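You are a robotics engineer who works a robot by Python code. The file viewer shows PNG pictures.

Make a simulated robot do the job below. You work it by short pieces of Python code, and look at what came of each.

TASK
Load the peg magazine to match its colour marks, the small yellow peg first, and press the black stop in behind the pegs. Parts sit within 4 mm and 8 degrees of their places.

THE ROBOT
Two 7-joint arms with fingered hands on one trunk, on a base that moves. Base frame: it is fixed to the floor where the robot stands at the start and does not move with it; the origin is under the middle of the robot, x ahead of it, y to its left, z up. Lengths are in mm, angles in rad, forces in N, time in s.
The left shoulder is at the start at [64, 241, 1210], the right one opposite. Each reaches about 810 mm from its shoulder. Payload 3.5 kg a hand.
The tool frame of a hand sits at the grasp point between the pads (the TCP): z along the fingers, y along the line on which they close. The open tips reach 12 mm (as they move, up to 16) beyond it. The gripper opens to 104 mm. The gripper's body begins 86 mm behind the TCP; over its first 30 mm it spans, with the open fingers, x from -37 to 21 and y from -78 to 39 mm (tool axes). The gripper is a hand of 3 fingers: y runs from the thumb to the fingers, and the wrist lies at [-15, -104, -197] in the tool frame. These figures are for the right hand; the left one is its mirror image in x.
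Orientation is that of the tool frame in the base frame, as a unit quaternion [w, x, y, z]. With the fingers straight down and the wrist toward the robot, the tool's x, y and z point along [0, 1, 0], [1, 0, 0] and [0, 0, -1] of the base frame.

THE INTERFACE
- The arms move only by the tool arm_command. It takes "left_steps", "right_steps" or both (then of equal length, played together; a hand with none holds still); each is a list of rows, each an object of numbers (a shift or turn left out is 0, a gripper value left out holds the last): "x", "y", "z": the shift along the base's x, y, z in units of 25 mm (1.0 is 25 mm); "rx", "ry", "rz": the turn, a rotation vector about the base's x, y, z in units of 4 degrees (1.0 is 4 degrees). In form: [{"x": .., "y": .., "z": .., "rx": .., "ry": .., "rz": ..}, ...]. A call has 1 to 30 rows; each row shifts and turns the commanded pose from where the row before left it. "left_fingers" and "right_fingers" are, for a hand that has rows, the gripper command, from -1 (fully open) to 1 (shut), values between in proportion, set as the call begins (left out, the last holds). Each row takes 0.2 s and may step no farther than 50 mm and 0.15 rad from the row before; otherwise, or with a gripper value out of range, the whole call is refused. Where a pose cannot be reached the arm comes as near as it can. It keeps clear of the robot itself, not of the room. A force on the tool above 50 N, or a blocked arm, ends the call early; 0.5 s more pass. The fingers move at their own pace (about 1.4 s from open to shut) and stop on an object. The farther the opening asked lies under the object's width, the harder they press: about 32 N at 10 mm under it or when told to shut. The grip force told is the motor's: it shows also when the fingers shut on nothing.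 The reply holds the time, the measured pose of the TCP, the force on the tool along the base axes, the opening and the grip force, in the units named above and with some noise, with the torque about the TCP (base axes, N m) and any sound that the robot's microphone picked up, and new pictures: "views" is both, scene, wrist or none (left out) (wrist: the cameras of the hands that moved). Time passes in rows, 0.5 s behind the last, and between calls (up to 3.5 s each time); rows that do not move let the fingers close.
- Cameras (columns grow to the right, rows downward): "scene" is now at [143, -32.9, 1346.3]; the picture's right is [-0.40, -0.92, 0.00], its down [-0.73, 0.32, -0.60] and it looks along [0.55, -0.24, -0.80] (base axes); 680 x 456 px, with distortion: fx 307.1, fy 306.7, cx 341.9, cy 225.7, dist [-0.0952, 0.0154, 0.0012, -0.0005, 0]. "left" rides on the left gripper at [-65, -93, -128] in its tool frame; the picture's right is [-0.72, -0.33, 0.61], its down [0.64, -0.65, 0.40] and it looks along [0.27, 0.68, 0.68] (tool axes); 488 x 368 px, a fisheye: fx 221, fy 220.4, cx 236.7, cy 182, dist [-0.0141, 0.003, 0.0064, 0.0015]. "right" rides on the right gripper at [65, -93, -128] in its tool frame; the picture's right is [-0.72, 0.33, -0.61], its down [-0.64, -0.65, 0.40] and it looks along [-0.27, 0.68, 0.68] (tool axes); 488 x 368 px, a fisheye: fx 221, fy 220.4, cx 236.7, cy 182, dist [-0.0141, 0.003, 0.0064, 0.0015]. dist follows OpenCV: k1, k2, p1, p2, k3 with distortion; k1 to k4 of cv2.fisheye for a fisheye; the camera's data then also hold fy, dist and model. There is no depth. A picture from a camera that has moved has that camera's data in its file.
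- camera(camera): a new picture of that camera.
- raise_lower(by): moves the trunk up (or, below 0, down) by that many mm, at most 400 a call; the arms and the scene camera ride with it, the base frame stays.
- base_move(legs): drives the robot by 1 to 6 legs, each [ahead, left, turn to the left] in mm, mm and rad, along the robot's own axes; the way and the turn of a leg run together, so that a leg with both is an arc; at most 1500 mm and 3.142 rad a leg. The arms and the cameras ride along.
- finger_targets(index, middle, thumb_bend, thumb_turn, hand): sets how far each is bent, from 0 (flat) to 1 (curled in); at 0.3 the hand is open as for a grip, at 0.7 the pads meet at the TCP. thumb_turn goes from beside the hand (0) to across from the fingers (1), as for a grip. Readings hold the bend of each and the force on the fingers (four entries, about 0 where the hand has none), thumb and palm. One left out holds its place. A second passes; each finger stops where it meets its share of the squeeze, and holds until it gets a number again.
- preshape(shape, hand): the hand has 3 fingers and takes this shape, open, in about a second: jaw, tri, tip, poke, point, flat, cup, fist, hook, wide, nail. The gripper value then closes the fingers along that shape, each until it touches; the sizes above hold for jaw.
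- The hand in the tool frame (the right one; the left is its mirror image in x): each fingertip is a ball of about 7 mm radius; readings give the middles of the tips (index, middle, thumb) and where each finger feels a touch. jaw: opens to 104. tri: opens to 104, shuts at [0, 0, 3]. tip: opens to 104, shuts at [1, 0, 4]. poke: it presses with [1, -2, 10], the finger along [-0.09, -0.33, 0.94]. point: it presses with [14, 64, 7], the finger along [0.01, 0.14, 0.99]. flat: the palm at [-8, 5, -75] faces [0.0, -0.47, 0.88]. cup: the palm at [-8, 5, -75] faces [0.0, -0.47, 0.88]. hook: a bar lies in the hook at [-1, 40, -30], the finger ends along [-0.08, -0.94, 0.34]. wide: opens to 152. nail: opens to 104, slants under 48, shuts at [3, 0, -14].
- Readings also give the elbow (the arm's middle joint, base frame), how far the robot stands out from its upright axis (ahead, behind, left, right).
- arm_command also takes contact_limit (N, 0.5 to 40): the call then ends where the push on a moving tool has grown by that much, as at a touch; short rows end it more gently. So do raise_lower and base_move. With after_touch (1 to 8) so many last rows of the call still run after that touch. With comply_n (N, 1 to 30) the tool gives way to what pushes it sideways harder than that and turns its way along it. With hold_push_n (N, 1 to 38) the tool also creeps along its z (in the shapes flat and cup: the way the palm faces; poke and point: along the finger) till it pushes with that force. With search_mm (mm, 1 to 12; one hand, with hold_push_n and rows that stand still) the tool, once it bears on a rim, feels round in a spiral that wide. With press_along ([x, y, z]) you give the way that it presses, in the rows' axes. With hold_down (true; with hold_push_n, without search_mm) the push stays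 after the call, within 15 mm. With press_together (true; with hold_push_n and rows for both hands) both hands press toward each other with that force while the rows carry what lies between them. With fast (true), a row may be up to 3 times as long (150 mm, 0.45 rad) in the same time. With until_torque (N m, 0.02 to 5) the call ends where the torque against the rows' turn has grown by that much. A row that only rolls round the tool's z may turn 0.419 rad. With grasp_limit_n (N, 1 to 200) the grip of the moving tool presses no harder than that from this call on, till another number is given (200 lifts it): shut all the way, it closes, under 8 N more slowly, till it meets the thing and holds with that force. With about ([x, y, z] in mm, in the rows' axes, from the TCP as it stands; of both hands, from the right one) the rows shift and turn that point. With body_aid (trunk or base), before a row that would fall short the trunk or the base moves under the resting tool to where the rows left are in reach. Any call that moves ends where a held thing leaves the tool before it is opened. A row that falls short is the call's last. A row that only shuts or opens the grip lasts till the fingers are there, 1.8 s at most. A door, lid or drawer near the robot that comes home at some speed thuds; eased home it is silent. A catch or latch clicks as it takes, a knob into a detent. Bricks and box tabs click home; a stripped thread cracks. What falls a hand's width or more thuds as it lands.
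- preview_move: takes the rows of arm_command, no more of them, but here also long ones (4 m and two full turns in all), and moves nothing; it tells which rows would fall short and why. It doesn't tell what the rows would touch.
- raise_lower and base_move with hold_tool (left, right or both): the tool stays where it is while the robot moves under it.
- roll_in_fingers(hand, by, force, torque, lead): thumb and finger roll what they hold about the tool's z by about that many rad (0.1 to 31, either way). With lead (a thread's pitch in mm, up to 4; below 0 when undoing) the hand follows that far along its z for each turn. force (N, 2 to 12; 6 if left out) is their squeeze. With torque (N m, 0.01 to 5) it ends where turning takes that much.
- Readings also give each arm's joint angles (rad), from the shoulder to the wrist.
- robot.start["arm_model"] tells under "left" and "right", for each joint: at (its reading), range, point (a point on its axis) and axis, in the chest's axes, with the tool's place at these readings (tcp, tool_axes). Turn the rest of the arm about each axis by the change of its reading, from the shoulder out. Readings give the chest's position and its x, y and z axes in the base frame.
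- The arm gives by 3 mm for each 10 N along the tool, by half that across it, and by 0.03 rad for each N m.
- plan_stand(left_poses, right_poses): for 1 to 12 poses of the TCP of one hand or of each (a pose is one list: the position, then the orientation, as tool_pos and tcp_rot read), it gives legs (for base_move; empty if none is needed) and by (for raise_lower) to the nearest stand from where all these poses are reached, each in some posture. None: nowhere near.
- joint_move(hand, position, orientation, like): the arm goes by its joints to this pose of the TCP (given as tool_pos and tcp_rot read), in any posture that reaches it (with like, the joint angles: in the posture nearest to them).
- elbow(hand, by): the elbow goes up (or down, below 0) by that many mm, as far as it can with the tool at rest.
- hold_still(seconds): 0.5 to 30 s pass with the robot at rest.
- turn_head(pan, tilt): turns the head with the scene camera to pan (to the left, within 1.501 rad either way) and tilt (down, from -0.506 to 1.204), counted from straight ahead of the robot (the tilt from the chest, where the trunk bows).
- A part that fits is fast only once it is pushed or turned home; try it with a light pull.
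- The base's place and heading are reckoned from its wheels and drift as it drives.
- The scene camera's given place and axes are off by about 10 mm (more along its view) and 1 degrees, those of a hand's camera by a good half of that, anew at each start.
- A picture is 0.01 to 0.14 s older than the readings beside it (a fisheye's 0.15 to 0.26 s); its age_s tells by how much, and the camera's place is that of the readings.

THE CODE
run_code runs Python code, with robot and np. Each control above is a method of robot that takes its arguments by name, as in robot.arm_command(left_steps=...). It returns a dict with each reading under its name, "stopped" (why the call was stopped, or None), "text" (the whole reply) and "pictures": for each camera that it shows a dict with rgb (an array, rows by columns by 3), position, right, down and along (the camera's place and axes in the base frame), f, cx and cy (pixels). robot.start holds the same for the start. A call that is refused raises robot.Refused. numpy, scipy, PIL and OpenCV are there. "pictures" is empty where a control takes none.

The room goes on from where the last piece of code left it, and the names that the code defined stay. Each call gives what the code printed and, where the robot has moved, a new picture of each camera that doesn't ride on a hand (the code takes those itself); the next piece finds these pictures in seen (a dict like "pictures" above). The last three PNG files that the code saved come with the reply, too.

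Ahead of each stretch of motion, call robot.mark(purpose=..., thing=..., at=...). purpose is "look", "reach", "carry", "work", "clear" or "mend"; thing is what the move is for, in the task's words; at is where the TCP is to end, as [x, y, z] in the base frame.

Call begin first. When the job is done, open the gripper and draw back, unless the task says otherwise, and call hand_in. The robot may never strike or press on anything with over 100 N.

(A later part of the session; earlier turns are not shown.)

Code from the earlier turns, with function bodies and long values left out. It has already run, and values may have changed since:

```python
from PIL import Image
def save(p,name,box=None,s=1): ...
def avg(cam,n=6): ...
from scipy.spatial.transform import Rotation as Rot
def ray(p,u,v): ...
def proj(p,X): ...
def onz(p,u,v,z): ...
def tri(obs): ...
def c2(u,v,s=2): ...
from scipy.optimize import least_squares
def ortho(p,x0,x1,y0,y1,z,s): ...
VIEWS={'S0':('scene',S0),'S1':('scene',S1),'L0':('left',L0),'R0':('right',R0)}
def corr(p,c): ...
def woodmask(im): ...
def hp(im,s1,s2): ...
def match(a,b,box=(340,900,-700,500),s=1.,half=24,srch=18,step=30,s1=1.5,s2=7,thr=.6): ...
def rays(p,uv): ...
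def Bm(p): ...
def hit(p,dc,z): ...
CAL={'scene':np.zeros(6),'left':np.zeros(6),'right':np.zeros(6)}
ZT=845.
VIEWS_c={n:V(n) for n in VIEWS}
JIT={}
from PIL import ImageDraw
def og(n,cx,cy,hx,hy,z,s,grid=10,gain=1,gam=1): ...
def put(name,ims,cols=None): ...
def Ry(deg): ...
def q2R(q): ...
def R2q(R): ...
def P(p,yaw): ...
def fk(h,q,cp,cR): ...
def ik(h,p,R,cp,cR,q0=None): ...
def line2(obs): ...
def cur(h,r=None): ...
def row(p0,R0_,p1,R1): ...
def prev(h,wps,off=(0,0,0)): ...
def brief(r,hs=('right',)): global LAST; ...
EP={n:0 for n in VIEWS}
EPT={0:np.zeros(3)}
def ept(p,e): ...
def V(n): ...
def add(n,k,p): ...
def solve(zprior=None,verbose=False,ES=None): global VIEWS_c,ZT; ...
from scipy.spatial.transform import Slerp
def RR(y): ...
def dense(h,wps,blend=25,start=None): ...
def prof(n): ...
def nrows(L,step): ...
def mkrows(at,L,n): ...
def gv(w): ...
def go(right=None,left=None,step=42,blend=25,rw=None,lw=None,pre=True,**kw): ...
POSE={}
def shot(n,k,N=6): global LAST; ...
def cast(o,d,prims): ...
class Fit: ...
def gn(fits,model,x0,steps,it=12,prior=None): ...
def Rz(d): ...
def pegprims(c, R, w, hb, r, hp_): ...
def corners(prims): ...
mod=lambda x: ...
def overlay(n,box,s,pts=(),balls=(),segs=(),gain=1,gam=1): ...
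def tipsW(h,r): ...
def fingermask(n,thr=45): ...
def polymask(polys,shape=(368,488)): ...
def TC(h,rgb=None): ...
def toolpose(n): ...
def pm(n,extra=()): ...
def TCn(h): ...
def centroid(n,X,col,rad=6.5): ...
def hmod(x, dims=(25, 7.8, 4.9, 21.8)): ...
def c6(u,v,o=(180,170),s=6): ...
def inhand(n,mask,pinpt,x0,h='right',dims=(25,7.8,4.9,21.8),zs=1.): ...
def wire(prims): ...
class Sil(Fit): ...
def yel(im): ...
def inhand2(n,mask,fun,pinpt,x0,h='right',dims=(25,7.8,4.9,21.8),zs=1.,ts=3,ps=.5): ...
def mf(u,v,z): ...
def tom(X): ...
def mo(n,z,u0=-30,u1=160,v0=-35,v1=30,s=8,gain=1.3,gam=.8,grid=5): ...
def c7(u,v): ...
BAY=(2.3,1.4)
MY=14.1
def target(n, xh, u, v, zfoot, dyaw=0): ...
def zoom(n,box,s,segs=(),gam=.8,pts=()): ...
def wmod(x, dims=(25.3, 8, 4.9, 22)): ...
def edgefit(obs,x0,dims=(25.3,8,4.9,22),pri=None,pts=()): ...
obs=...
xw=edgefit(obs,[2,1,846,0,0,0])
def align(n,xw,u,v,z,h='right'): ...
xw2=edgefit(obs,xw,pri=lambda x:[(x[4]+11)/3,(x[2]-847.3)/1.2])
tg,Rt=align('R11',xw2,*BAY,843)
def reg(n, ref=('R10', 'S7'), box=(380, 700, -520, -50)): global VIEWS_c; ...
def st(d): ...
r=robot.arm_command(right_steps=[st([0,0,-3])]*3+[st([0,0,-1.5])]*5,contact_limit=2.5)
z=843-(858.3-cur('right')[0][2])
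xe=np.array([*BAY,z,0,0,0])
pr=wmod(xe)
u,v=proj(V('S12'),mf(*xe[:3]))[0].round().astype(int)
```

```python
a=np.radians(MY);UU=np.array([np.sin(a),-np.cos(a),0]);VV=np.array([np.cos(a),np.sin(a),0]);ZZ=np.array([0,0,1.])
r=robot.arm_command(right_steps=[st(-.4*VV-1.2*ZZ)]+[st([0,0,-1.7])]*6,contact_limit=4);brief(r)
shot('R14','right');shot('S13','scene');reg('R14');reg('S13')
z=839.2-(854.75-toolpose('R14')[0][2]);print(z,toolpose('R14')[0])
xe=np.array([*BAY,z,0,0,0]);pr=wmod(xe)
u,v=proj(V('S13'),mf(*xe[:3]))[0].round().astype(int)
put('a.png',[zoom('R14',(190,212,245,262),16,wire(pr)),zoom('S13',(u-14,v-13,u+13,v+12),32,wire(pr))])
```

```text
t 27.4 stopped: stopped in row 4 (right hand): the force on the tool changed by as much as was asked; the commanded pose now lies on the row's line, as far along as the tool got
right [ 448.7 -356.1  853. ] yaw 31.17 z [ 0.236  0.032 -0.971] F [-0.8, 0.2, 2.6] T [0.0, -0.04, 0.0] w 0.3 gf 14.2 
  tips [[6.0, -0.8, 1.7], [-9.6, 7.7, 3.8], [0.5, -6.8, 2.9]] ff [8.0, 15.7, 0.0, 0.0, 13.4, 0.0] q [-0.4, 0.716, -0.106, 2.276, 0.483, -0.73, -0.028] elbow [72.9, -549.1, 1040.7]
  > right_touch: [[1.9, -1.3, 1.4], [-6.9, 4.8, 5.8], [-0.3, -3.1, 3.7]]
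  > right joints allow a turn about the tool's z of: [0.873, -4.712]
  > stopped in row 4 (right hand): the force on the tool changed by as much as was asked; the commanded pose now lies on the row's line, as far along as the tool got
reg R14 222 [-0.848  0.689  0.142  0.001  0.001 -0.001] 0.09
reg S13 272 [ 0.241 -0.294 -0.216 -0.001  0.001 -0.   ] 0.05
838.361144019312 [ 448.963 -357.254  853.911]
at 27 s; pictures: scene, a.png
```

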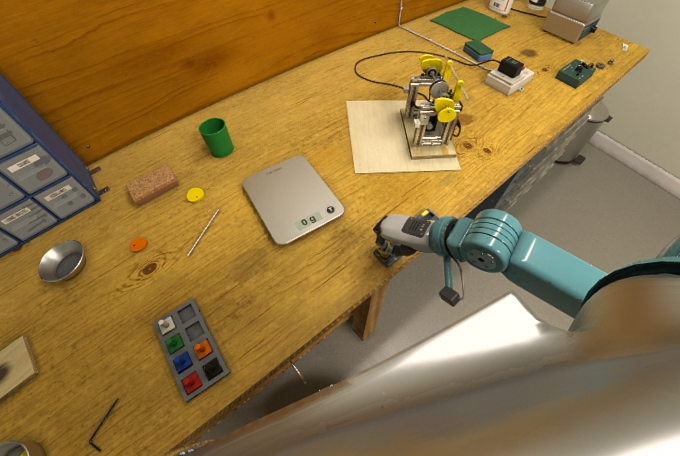

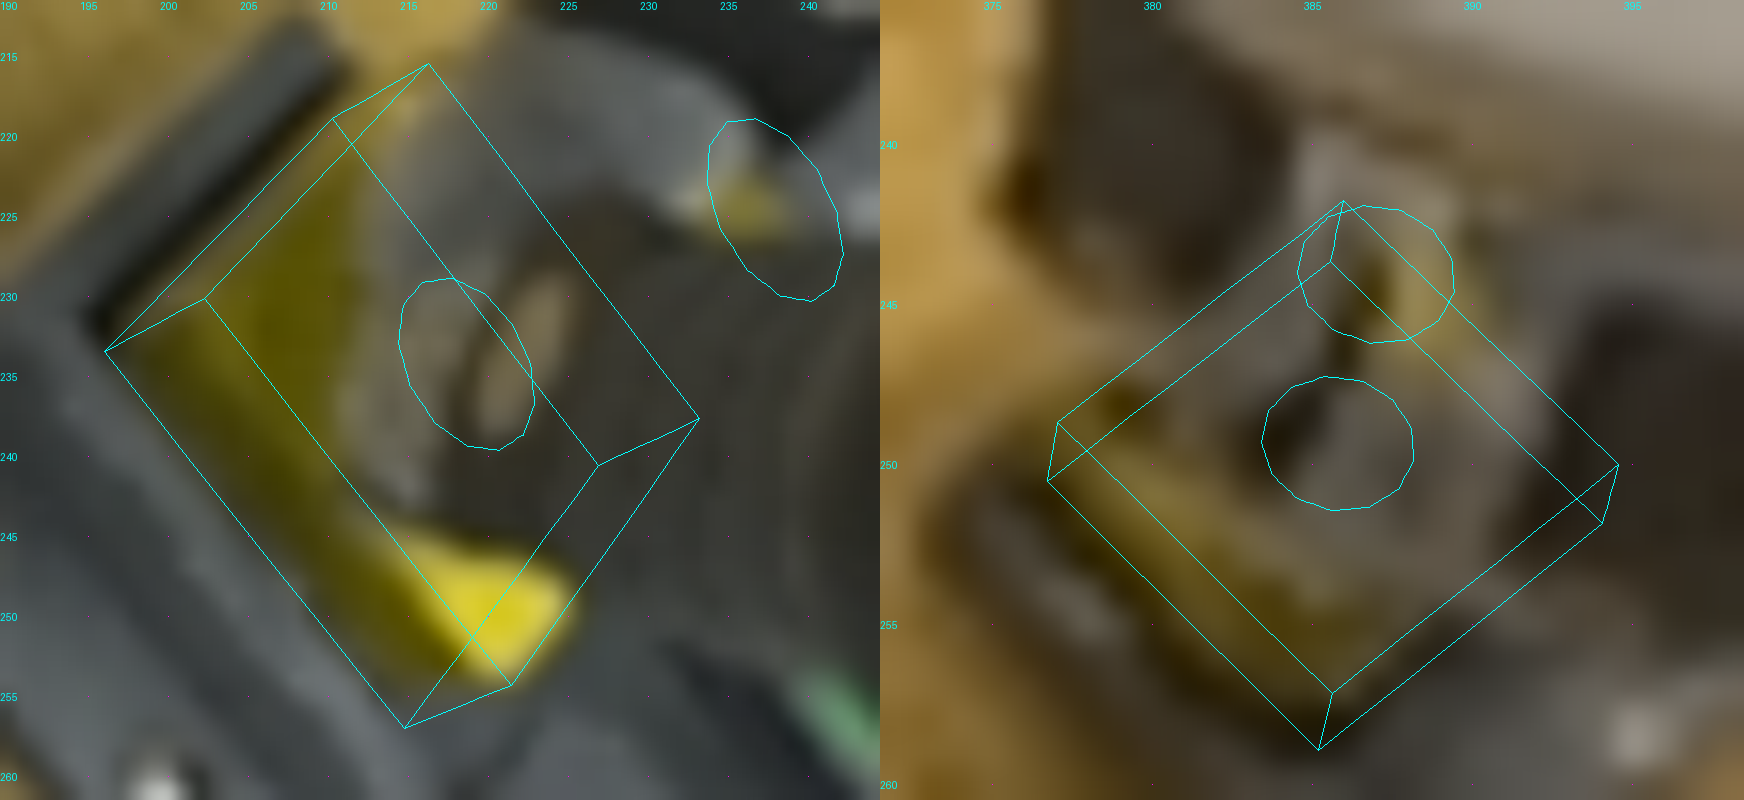

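```python
def zoom(n,box,s,segs=(),gam=.8,pts=(),gain=1):
    a=overlay(n,box,s,segs=segs,gam=gam,pts=pts,gain=gain);im=Image.fromarray(a);d=ImageDraw.Draw(im)
    for u in range(box[0],box[2]):
        if u%5==0: d.text(((u+.5-box[0])*s-8,0),str(u),fill=(0,255,255))
        for v in range(box[1],box[3]):
            if u%5==0 and v%5==0: d.point(((u+.5-box[0])*s,(v+.5-box[1])*s),fill=(255,0,255))
    for v in range(box[1],box[3]):
        if v%5==0: d.text((0,(v+.5-box[1])*s-5),str(v),fill=(0,255,255))
    return np.array(im)
put('a.png',[zoom(n,(183,205,238,270),10,gain=1.8) for n in ('R12','R13','R14')])
put('b.png',[zoom(n,(368,236,402,266),16,gain=1.7) for n in ('S11','S12','S13')])
put('c.png',[mo(n,831,u0=-25,u1=40,v0=-30,v1=25,s=8,gain=1.8) for n in ('R12','R13','R14','S11','S12','S13')],3)
```

```text
at 27 s; pictures: a.png, b.png, c.png
```

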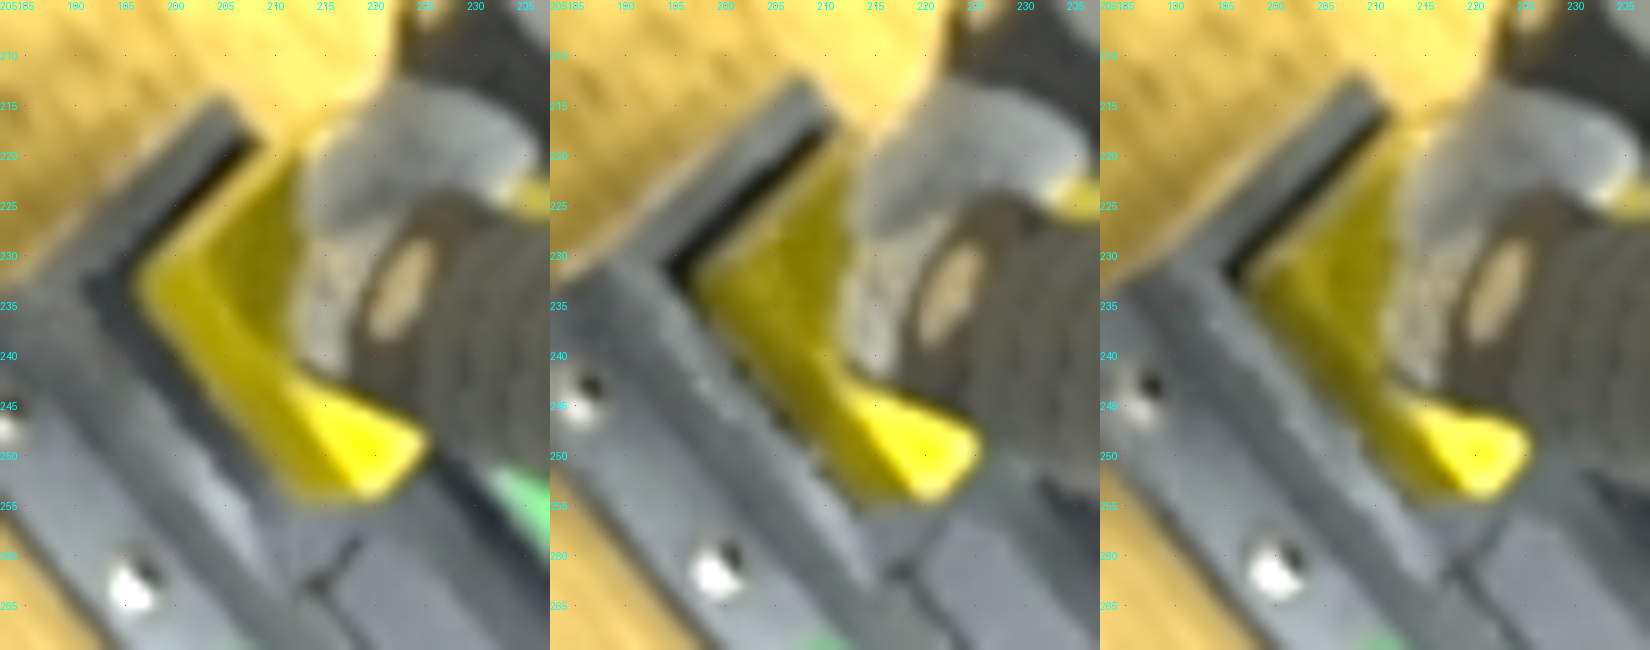

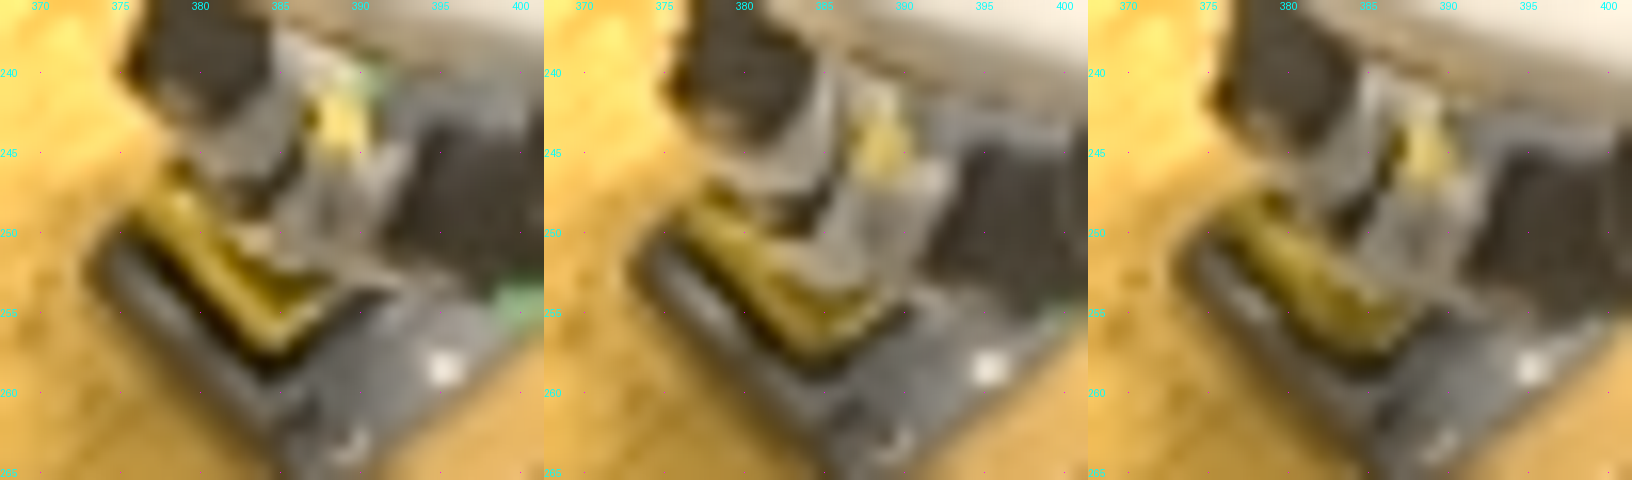

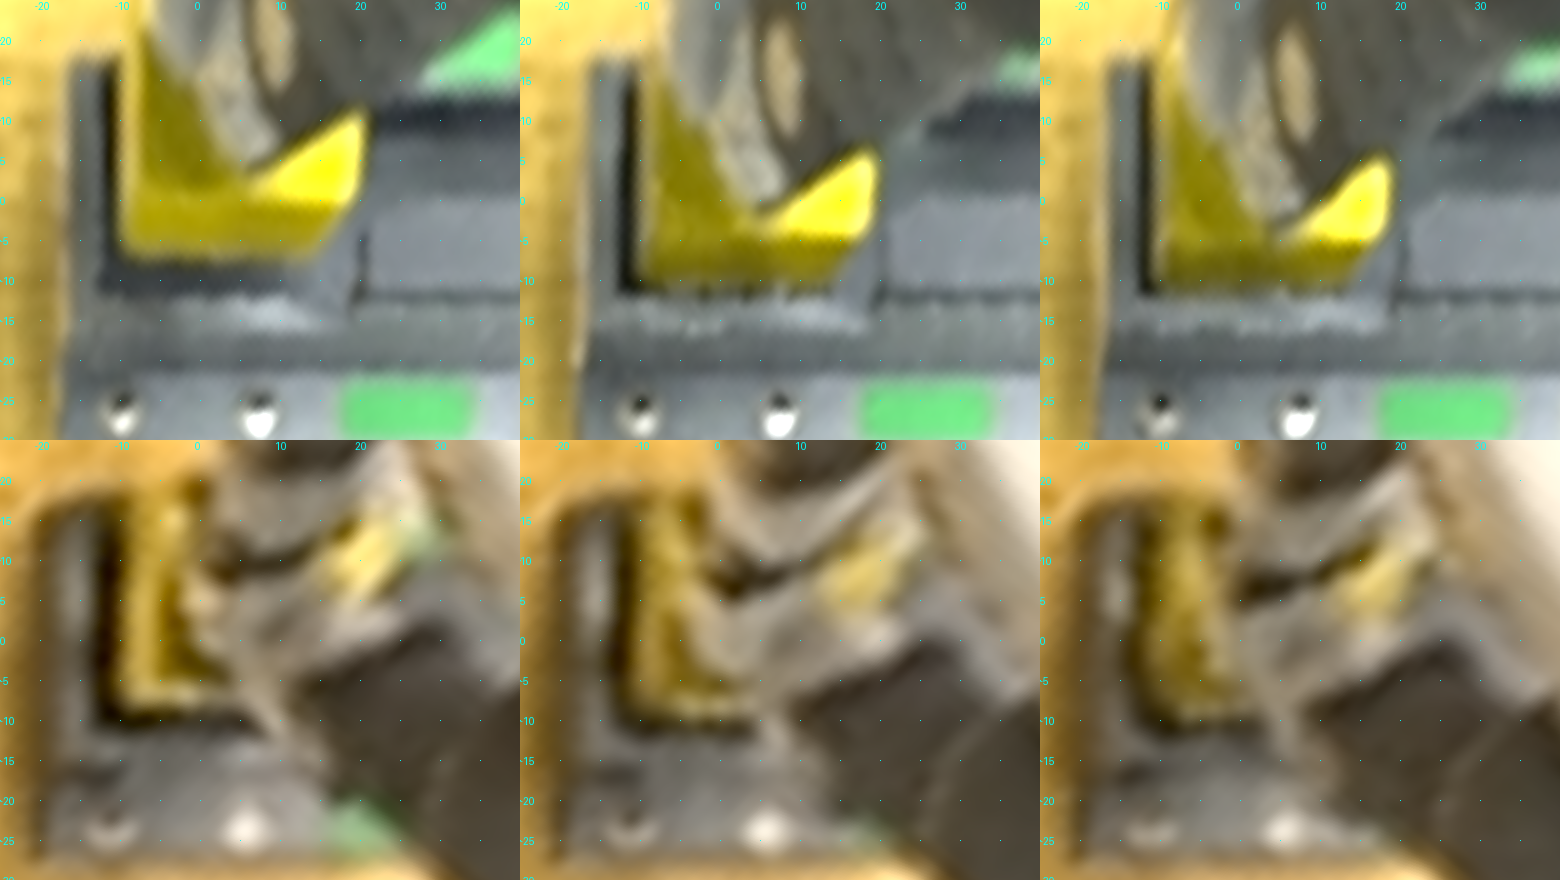

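```python
def stt(d,rz=0): q=st(d);q['rz']=rz/4;return q
robot.mark(purpose='carry',thing='small yellow peg',at=[448,-356,845])
r=robot.arm_command(right_steps=[stt(-.9*VV+.6*ZZ,1.5)]+[st([0,0,-1.7])]*7,contact_limit=5);brief(r)
shot('R15','right');shot('S14','scene');reg('R15');reg('S14')
z=839.2-(854.75-toolpose('R15')[0][2]);print(z,toolpose('R15')[0])
put('c.png',[mo(n,831,u0=-25,u1=40,v0=-30,v1=25,s=10,gain=1.8) for n in ('R14','R15','S13','S14')],2)
```

```text
t 28.9 stopped: stopped in row 5 (right hand): the force on the tool changed by as much as was asked; the commanded pose now lies on the row's line, as far along as the tool got
right [ 446.9 -357.1  852.4] yaw 32.87 z [ 0.23   0.048 -0.972] F [-2.1, 0.7, 2.9] T [-0.01, -0.04, 0.02] w 0.3 gf 14.0 
  tips [[6.0, -0.8, 1.7], [-9.6, 7.7, 3.8], [2.0, -8.1, 3.0]] ff [7.4, 13.5, 0.0, 0.1, 13.1, 0.1] q [-0.394, 0.756, -0.117, 2.264, 0.531, -0.702, -0.045] elbow [76.3, -559.6, 1047.4]
  > right_touch: [[1.5, -0.9, 1.0], [-7.6, 4.8, 4.9], [-1.1, -2.8, 3.0]]
  > right joints allow a turn about the tool's z of: [0.873, -4.712]
  > stopped in row 5 (right hand): the force on the tool changed by as much as was asked; the commanded pose now lies on the row's line, as far along as the tool got
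reg R15 223 [-0.412  0.922 -1.312  0.     0.001 -0.002] 0.1
reg S14 272 [ 0.297 -0.292 -0.179 -0.001  0.001 -0.   ] 0.06
837.5713534008236 [ 447.845 -356.608  853.121]
at 29 s; pictures: scene, c.png
```

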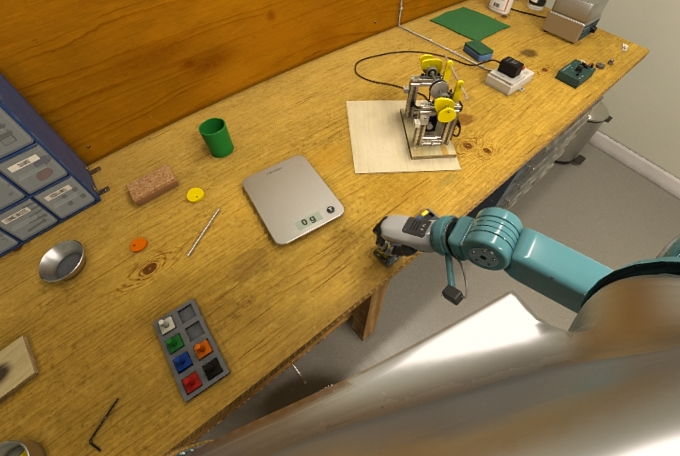

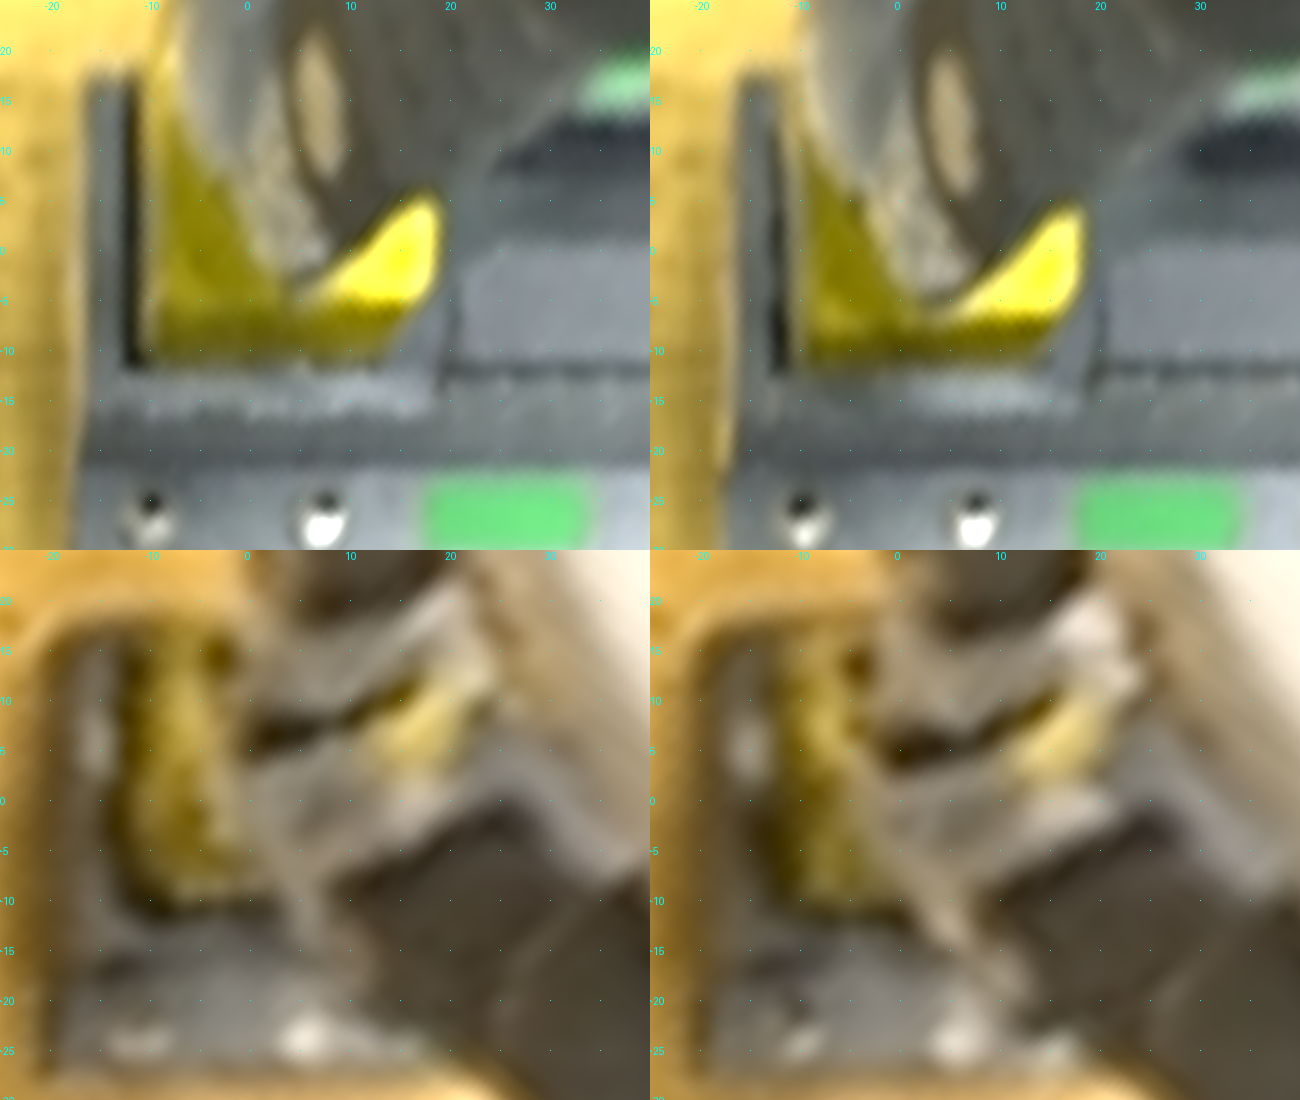

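```python
r=robot.arm_command(right_steps=[st(-.7*VV-.7*ZZ),st(-.5*VV-1.2*ZZ)]+[st([0,0,-1.5])]*5,contact_limit=4);brief(r)
shot('R16','right');shot('S15','scene');reg('R16');reg('S15')
z=839.2-(854.75-toolpose('R16')[0][2]);print(z,toolpose('R16')[0])
put('c.png',[mo(n,831,u0=-25,u1=40,v0=-30,v1=25,s=10,gain=1.8) for n in ('R15','R16','S14','S15')],2)
```

```text
t 30.3 stopped: stopped in row 5 (right hand): the force on the tool changed by as much as was asked; the commanded pose now lies on the row's line, as far along as the tool got
right [ 447.1 -357.   852.4] yaw 33.12 z [ 0.236  0.047 -0.971] F [-1.6, 0.6, 2.3] T [-0.01, -0.06, -0.01] w 0.2 gf 14.2 
  tips [[5.3, -0.8, 0.9], [-11.7, 7.1, 4.3], [-0.5, -7.8, 2.9]] ff [6.5, 12.1, 0.0, 0.0, 12.4, 0.0] q [-0.405, 0.756, -0.113, 2.265, 0.527, -0.691, -0.047] elbow [74.8, -558.1, 1045.9]
  > right_touch: [[1.5, -0.7, 0.0], [-7.9, 5.0, 5.6], [-1.8, -2.6, 2.9]]
  > right joints allow a turn about the tool's z of: [0.873, -4.712]
  > stopped in row 5 (right hand): the force on the tool changed by as much as was asked; the commanded pose now lies on the row's line, as far along as the tool got
reg R16 222 [-0.34   0.848  0.641 -0.001 -0.002  0.003] 0.1
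reg S15 273 [ 0.233 -0.261 -0.191 -0.001  0.001 -0.   ] 0.06
836.9953428585171 [ 446.534 -357.563  852.545]
at 30 s; pictures: scene, c.png
```

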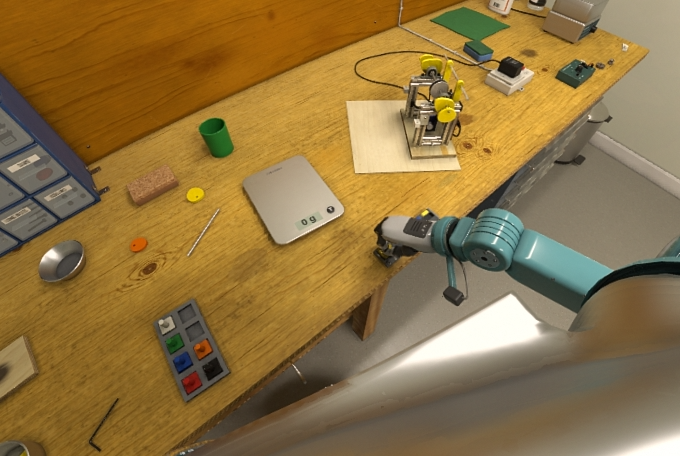

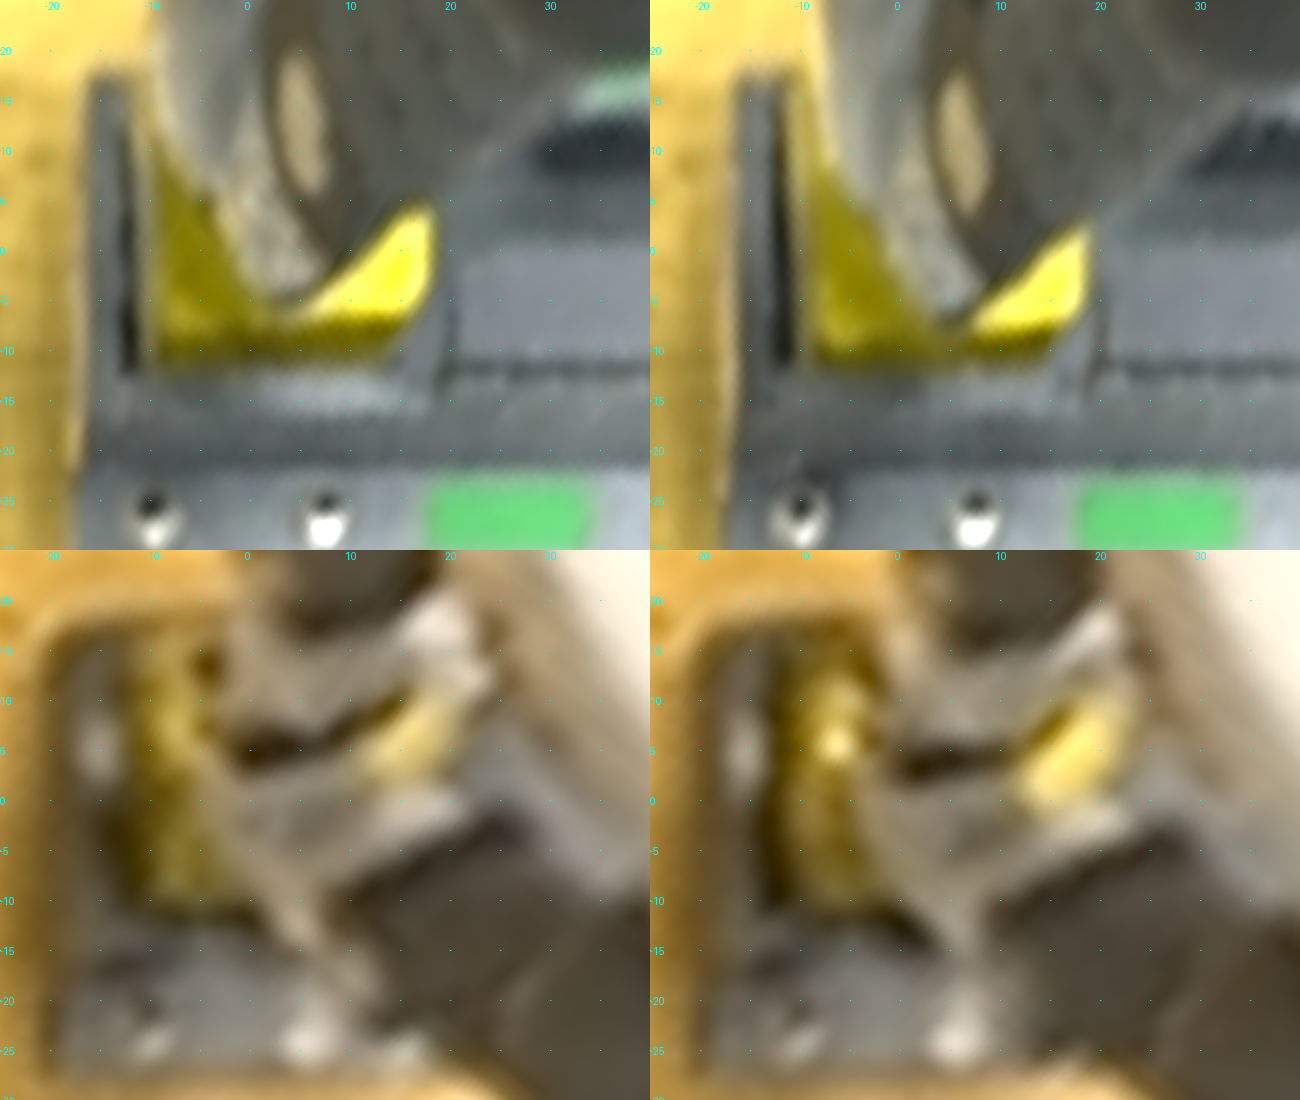

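```python
xe=np.array([2.3,0,836,0,0,0]);pr=wmod(xe)
put('a.png',[zoom('R16',(190,208,245,262),16,gain=1.5),zoom('S15',(372,237,399,264),32,gain=1.5)])
for n in ('S11','S13','S15'): print(n,tom(V(n)['position']))
print(tom(V('R16')['position']))
for n in ('R12','R13','R14','R15','R16'):
    pc,Rc=toolpose(n);t=POSE[n]['right_fingertips'];print(n,tom(pc),[tom(pc+Rc@np.array(a)).round(1) for a in t])
```

```text
S11 [-250.36  -175.613 1390.911]
S13 [-250.576 -175.881 1390.937]
S15 [-250.738 -176.056 1390.897]
[ -33.036 -139.043  957.614]
R12 [  1.502  -1.938 858.873] [array([ -3.8,  -3.6, 858.4]), array([  9.7,   9.4, 857.4]), array([  2.7,  -8.3, 855.4])]
R13 [  1.586  -2.395 854.75 ] [array([ -3.7,  -4. , 854.2]), array([ 10.2,   9.3, 853.8]), array([  2.8,  -8.7, 851.3])]
R14 [  1.205  -2.403 853.911] [array([ -4.3,  -4.4, 851.5]), array([  8.3,   8.3, 852.8]), array([  2.7,  -8.2, 849.5])]
R15 [  0.306  -3.33  853.121] [array([ -5.1,  -5.5, 850.8]), array([  7. ,   7.6, 851.9]), array([  1. , -10.7, 848.2])]
R16 [  0.913  -4.834 852.545] [array([ -3.9,  -7. , 851. ]), array([  9.8,   6.3, 850.9]), array([  3.9, -11.2, 848. ])]
at 30 s; pictures: a.png
```

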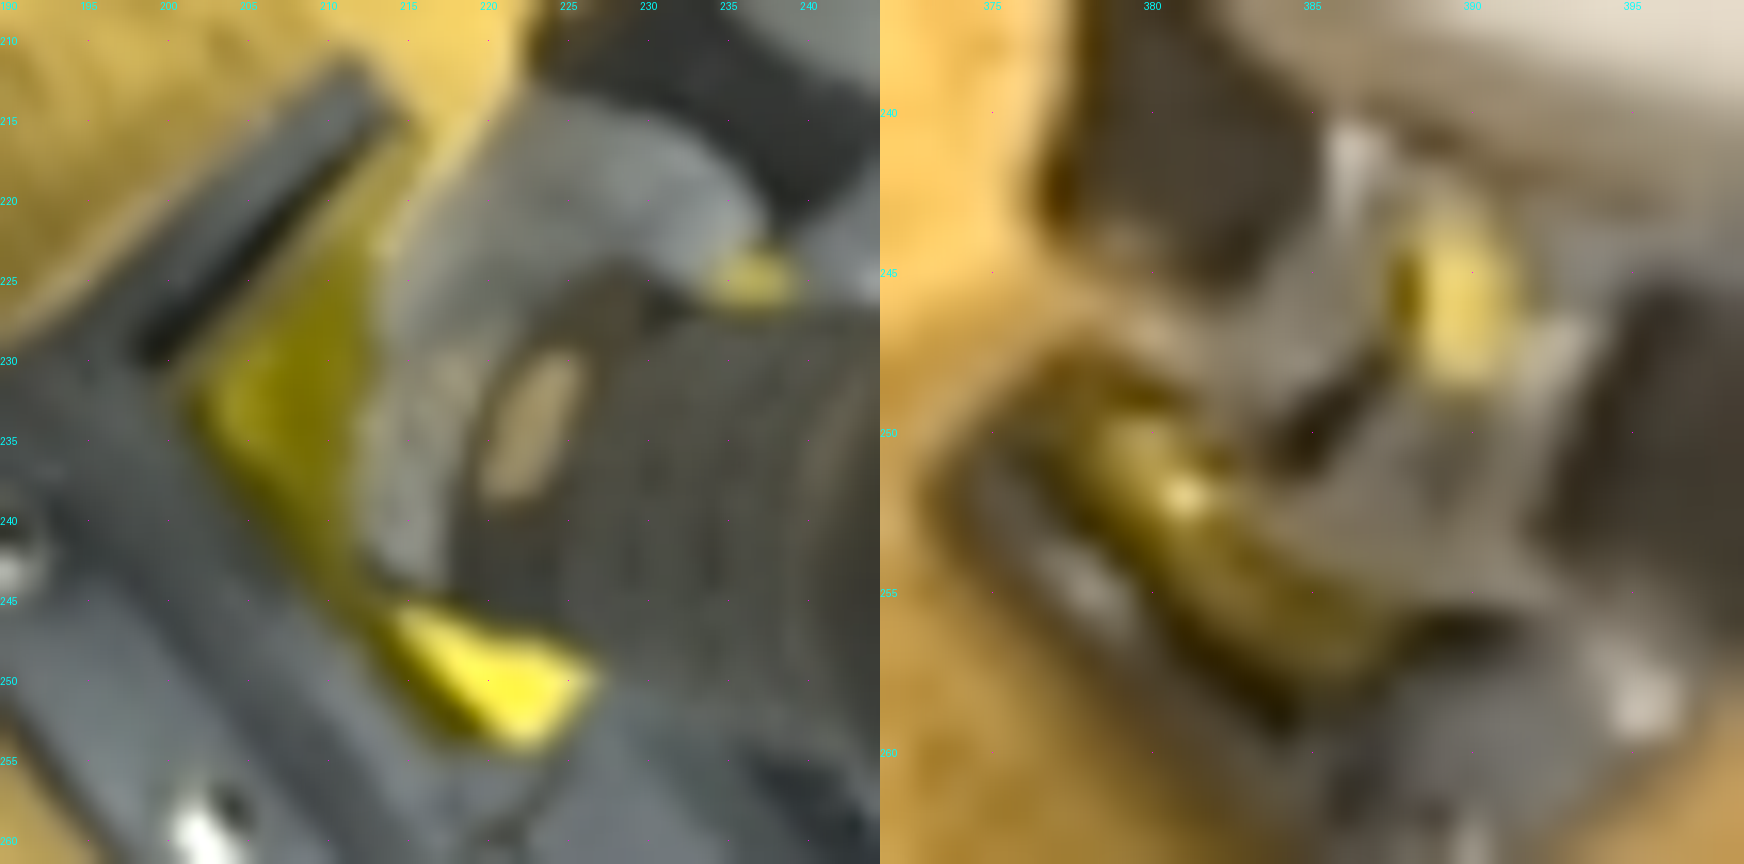

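```python
obs=[('R16','nt',[(202.6,233.8),(213.5,245.8),(220.5,253.2)],.5),('R16','lb',[(201.5,229.3),(213.5,217)],.4),('R16','lt',[(203.5,230.3),(212,221.8)],.6),('R16','rt',[(223.6,254),(226.6,250.4)],.4),
('S15','lb',[(378,252.2),(383.5,257.6)],.5),('S15','nt',[(386.5,257.6),(388.3,255.8)],.6)]
xw=edgefit(obs,[2,0,836,2,0,0],pts=[('S15',np.array([389.0,246.0]),.3)])
pc,Rc=toolpose('R16');pr=wmod(xw);print('foot top in tool',Rc.T@(mf(*xw[:3])-pc),'pin top',Rc.T@(mf(*xw[:3])+pr[0][2][:,2]*22-pc))
print(np.array([tom(c) for c in corners(pr[:1])]))
put('a.png',[zoom('R16',(190,208,245,262),16,wire(pr),gain=1.5),zoom('S15',(372,237,399,264),32,wire(pr),gain=1.5)])
# the same check for the hover picture
obs=[('R12','nb',[(197,236),(211.5,254.2)],.4),('R12','nt',[(202.3,230.8),(218.3,252.3)],.6),('R12','lb',[(197,230.3),(208,220)],.4),('R12','lt',[(202.8,228.6),(211.5,220)],.6),('R12','rt',[(222,253.3),(225.2,249.2)],.4),
('S11','lb',[(377,250),(383.7,257.2)],.5),('S11','nt',[(386.3,256),(389,253.7)],.6)]
edgefit(obs,[2,0,843,0,0,0],pts=[('S11',np.array([388.0,243.0]),.4)]);
```

```text
[  2.861   0.236 837.009   5.46   10.798  -0.414] sd [0.285 1.007 0.79  1.276 2.587 1.319] res [ 0.5  0.3  0.1 -1.6  0.  -1.   0.2  0.8  1.6 -0.5 -0.7 -1.  -1.1 -0.3
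  0.4]
foot top in tool [-2.066  0.594 16.317] pin top [-2.503  1.668 -5.652]
[[ -8.461 -11.81  826.485]
 [ -8.518 -13.308 834.343]
 [-10.885  12.931 831.186]
 [-10.942  11.433 839.044]
 [ 16.722  -9.462 827.116]
 [ 16.665 -10.961 834.974]
 [ 14.298  15.279 831.817]
 [ 14.241  13.78  839.676]]
[  1.645  -0.433 844.748  -0.189  -0.589   1.253] sd [0.306 0.897 0.833 1.168 2.297 1.265] res [ 0.6 -0.4  0.1  0.6 -1.6 -0.2  0.   0.5  0.8  1.3 -0.6 -1.4 -0.8 -1.
 -0.2  0.3]
at 30 s; pictures: a.png
```

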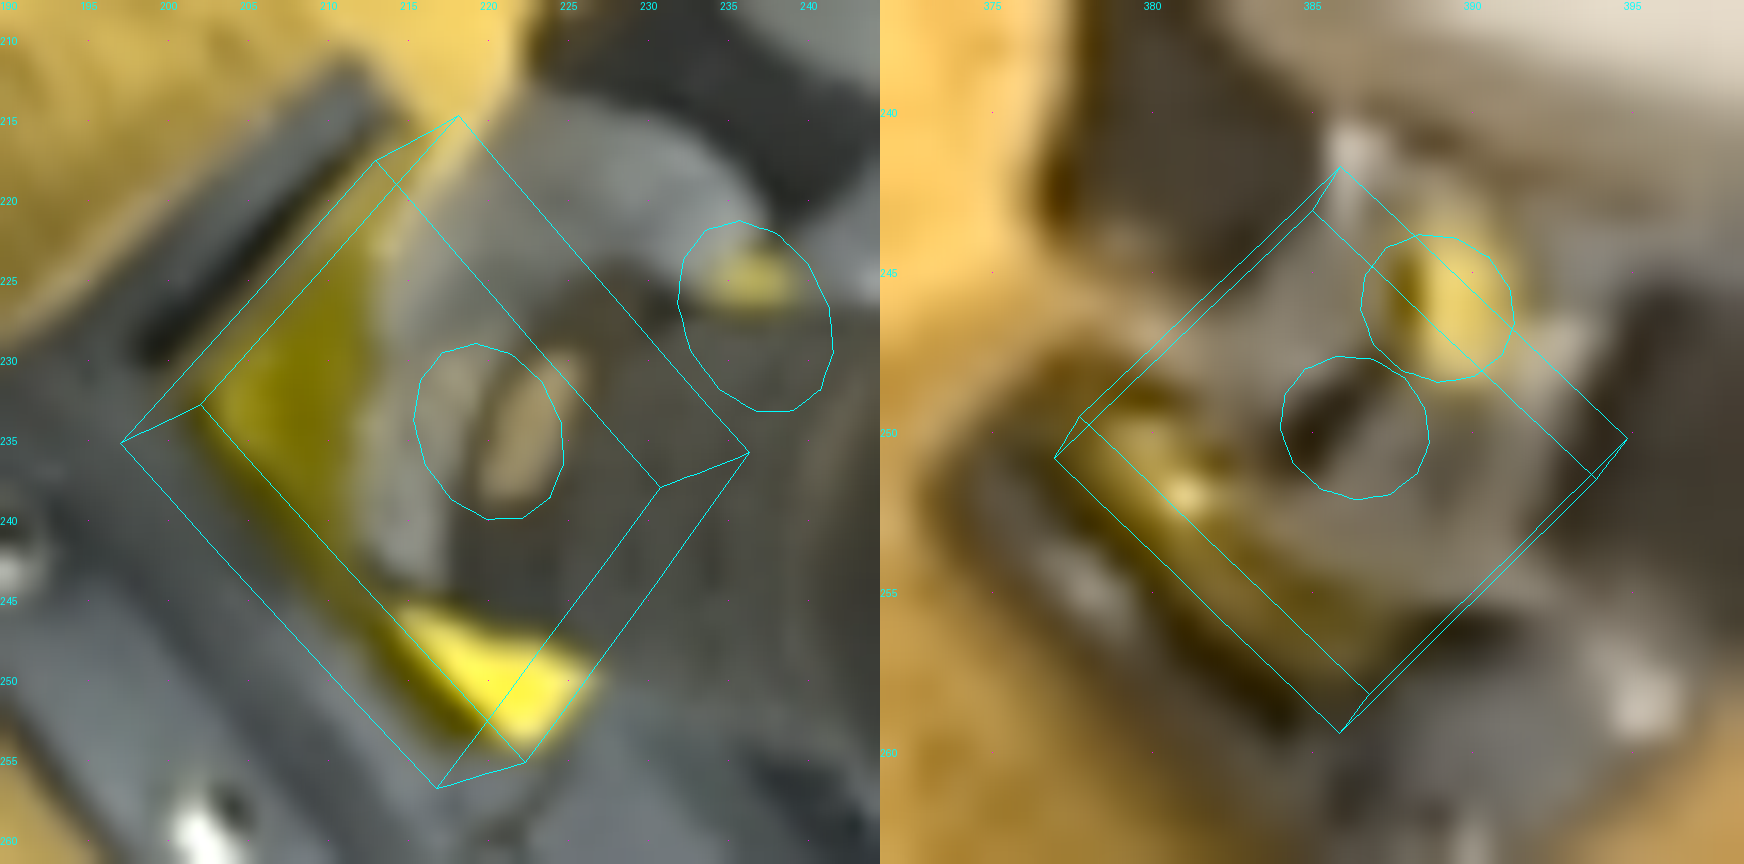

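```python
robot.mark(purpose='mend',thing='small yellow peg',at=[452,-356,846])
xw3=xw.copy();xw3[3]=4.6;xw3[4]=10
tg,Rt=align('R16',xw3,2.3,0.7,838.3);p,R=cur('right');print(tg-p,Rt[:,2])
sl=Slerp([0,1],Rot.from_matrix([R,Rt]));c0=mf(*xw3[:3]);c1=mf(2.3,.7,838.3)
ps=[]
for t in np.linspace(0,1,5):
    Q=sl(t).as_matrix();ps.append((c0+(c1-c0)*t+Q@R.T@(p-c0),Q))
rows=[row(*ps[i],*ps[i+1]) for i in range(4)]+[st([0,0,-1.8])]*6
r=robot.arm_command(right_steps=rows,contact_limit=6);brief(r)
shot('R17','right');shot('S16','scene');reg('R17');reg('S16');print(tom(toolpose('R17')[0]))
put('c.png',[mo(n,831,u0=-25,u1=40,v0=-30,v1=25,s=10,gain=1.8) for n in ('R17','S16')],2)
put('a.png',[zoom('R17',(190,208,245,262),16,gain=1.5),zoom('S16',(372,237,399,264),32,gain=1.5)])
```

```text
[3.148 1.381 1.835] [ 0.068  0.007 -0.998]
t 32.4 stopped: stopped in row 8 (right hand): the force on the tool changed by as much as was asked; the commanded pose now lies on the row's line, as far along as the tool got
right [ 450.7 -355.   854.9] yaw 27.63 z [ 0.068  0.003 -0.998] F [0.6, -0.2, 2.8] T [-0.07, -0.05, -0.02] w 0.4 gf 14.0 
  tips [[5.9, -1.4, -0.3], [-11.7, 7.1, 4.3], [-0.5, -7.8, 2.9]] ff [6.2, 12.5, 0.0, 0.1, 13.0, 0.1] q [-0.239, 0.716, -0.161, 2.279, 0.527, -1.016, 0.075] elbow [104.0, -547.0, 1027.9]
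  > right_touch: [[1.2, -1.6, 0.5], [-8.4, 4.8, 6.9], [-0.4, -4.8, 2.7]]
  > right joints allow a turn about the tool's z of: [1.047, -4.538]
  > stopped in row 8 (right hand): the force on the tool changed by as much as was asked; the commanded pose now lies on the row's line, as far along as the tool got
reg R17 228 [ 0.449  0.172  0.128  0.001 -0.    -0.001] 0.08
reg S16 263 [ 0.219 -0.318 -0.169 -0.001  0.001 -0.   ] 0.06
[  0.91   -0.094 855.614]
at 32 s; pictures: scene, c.png, a.png
```

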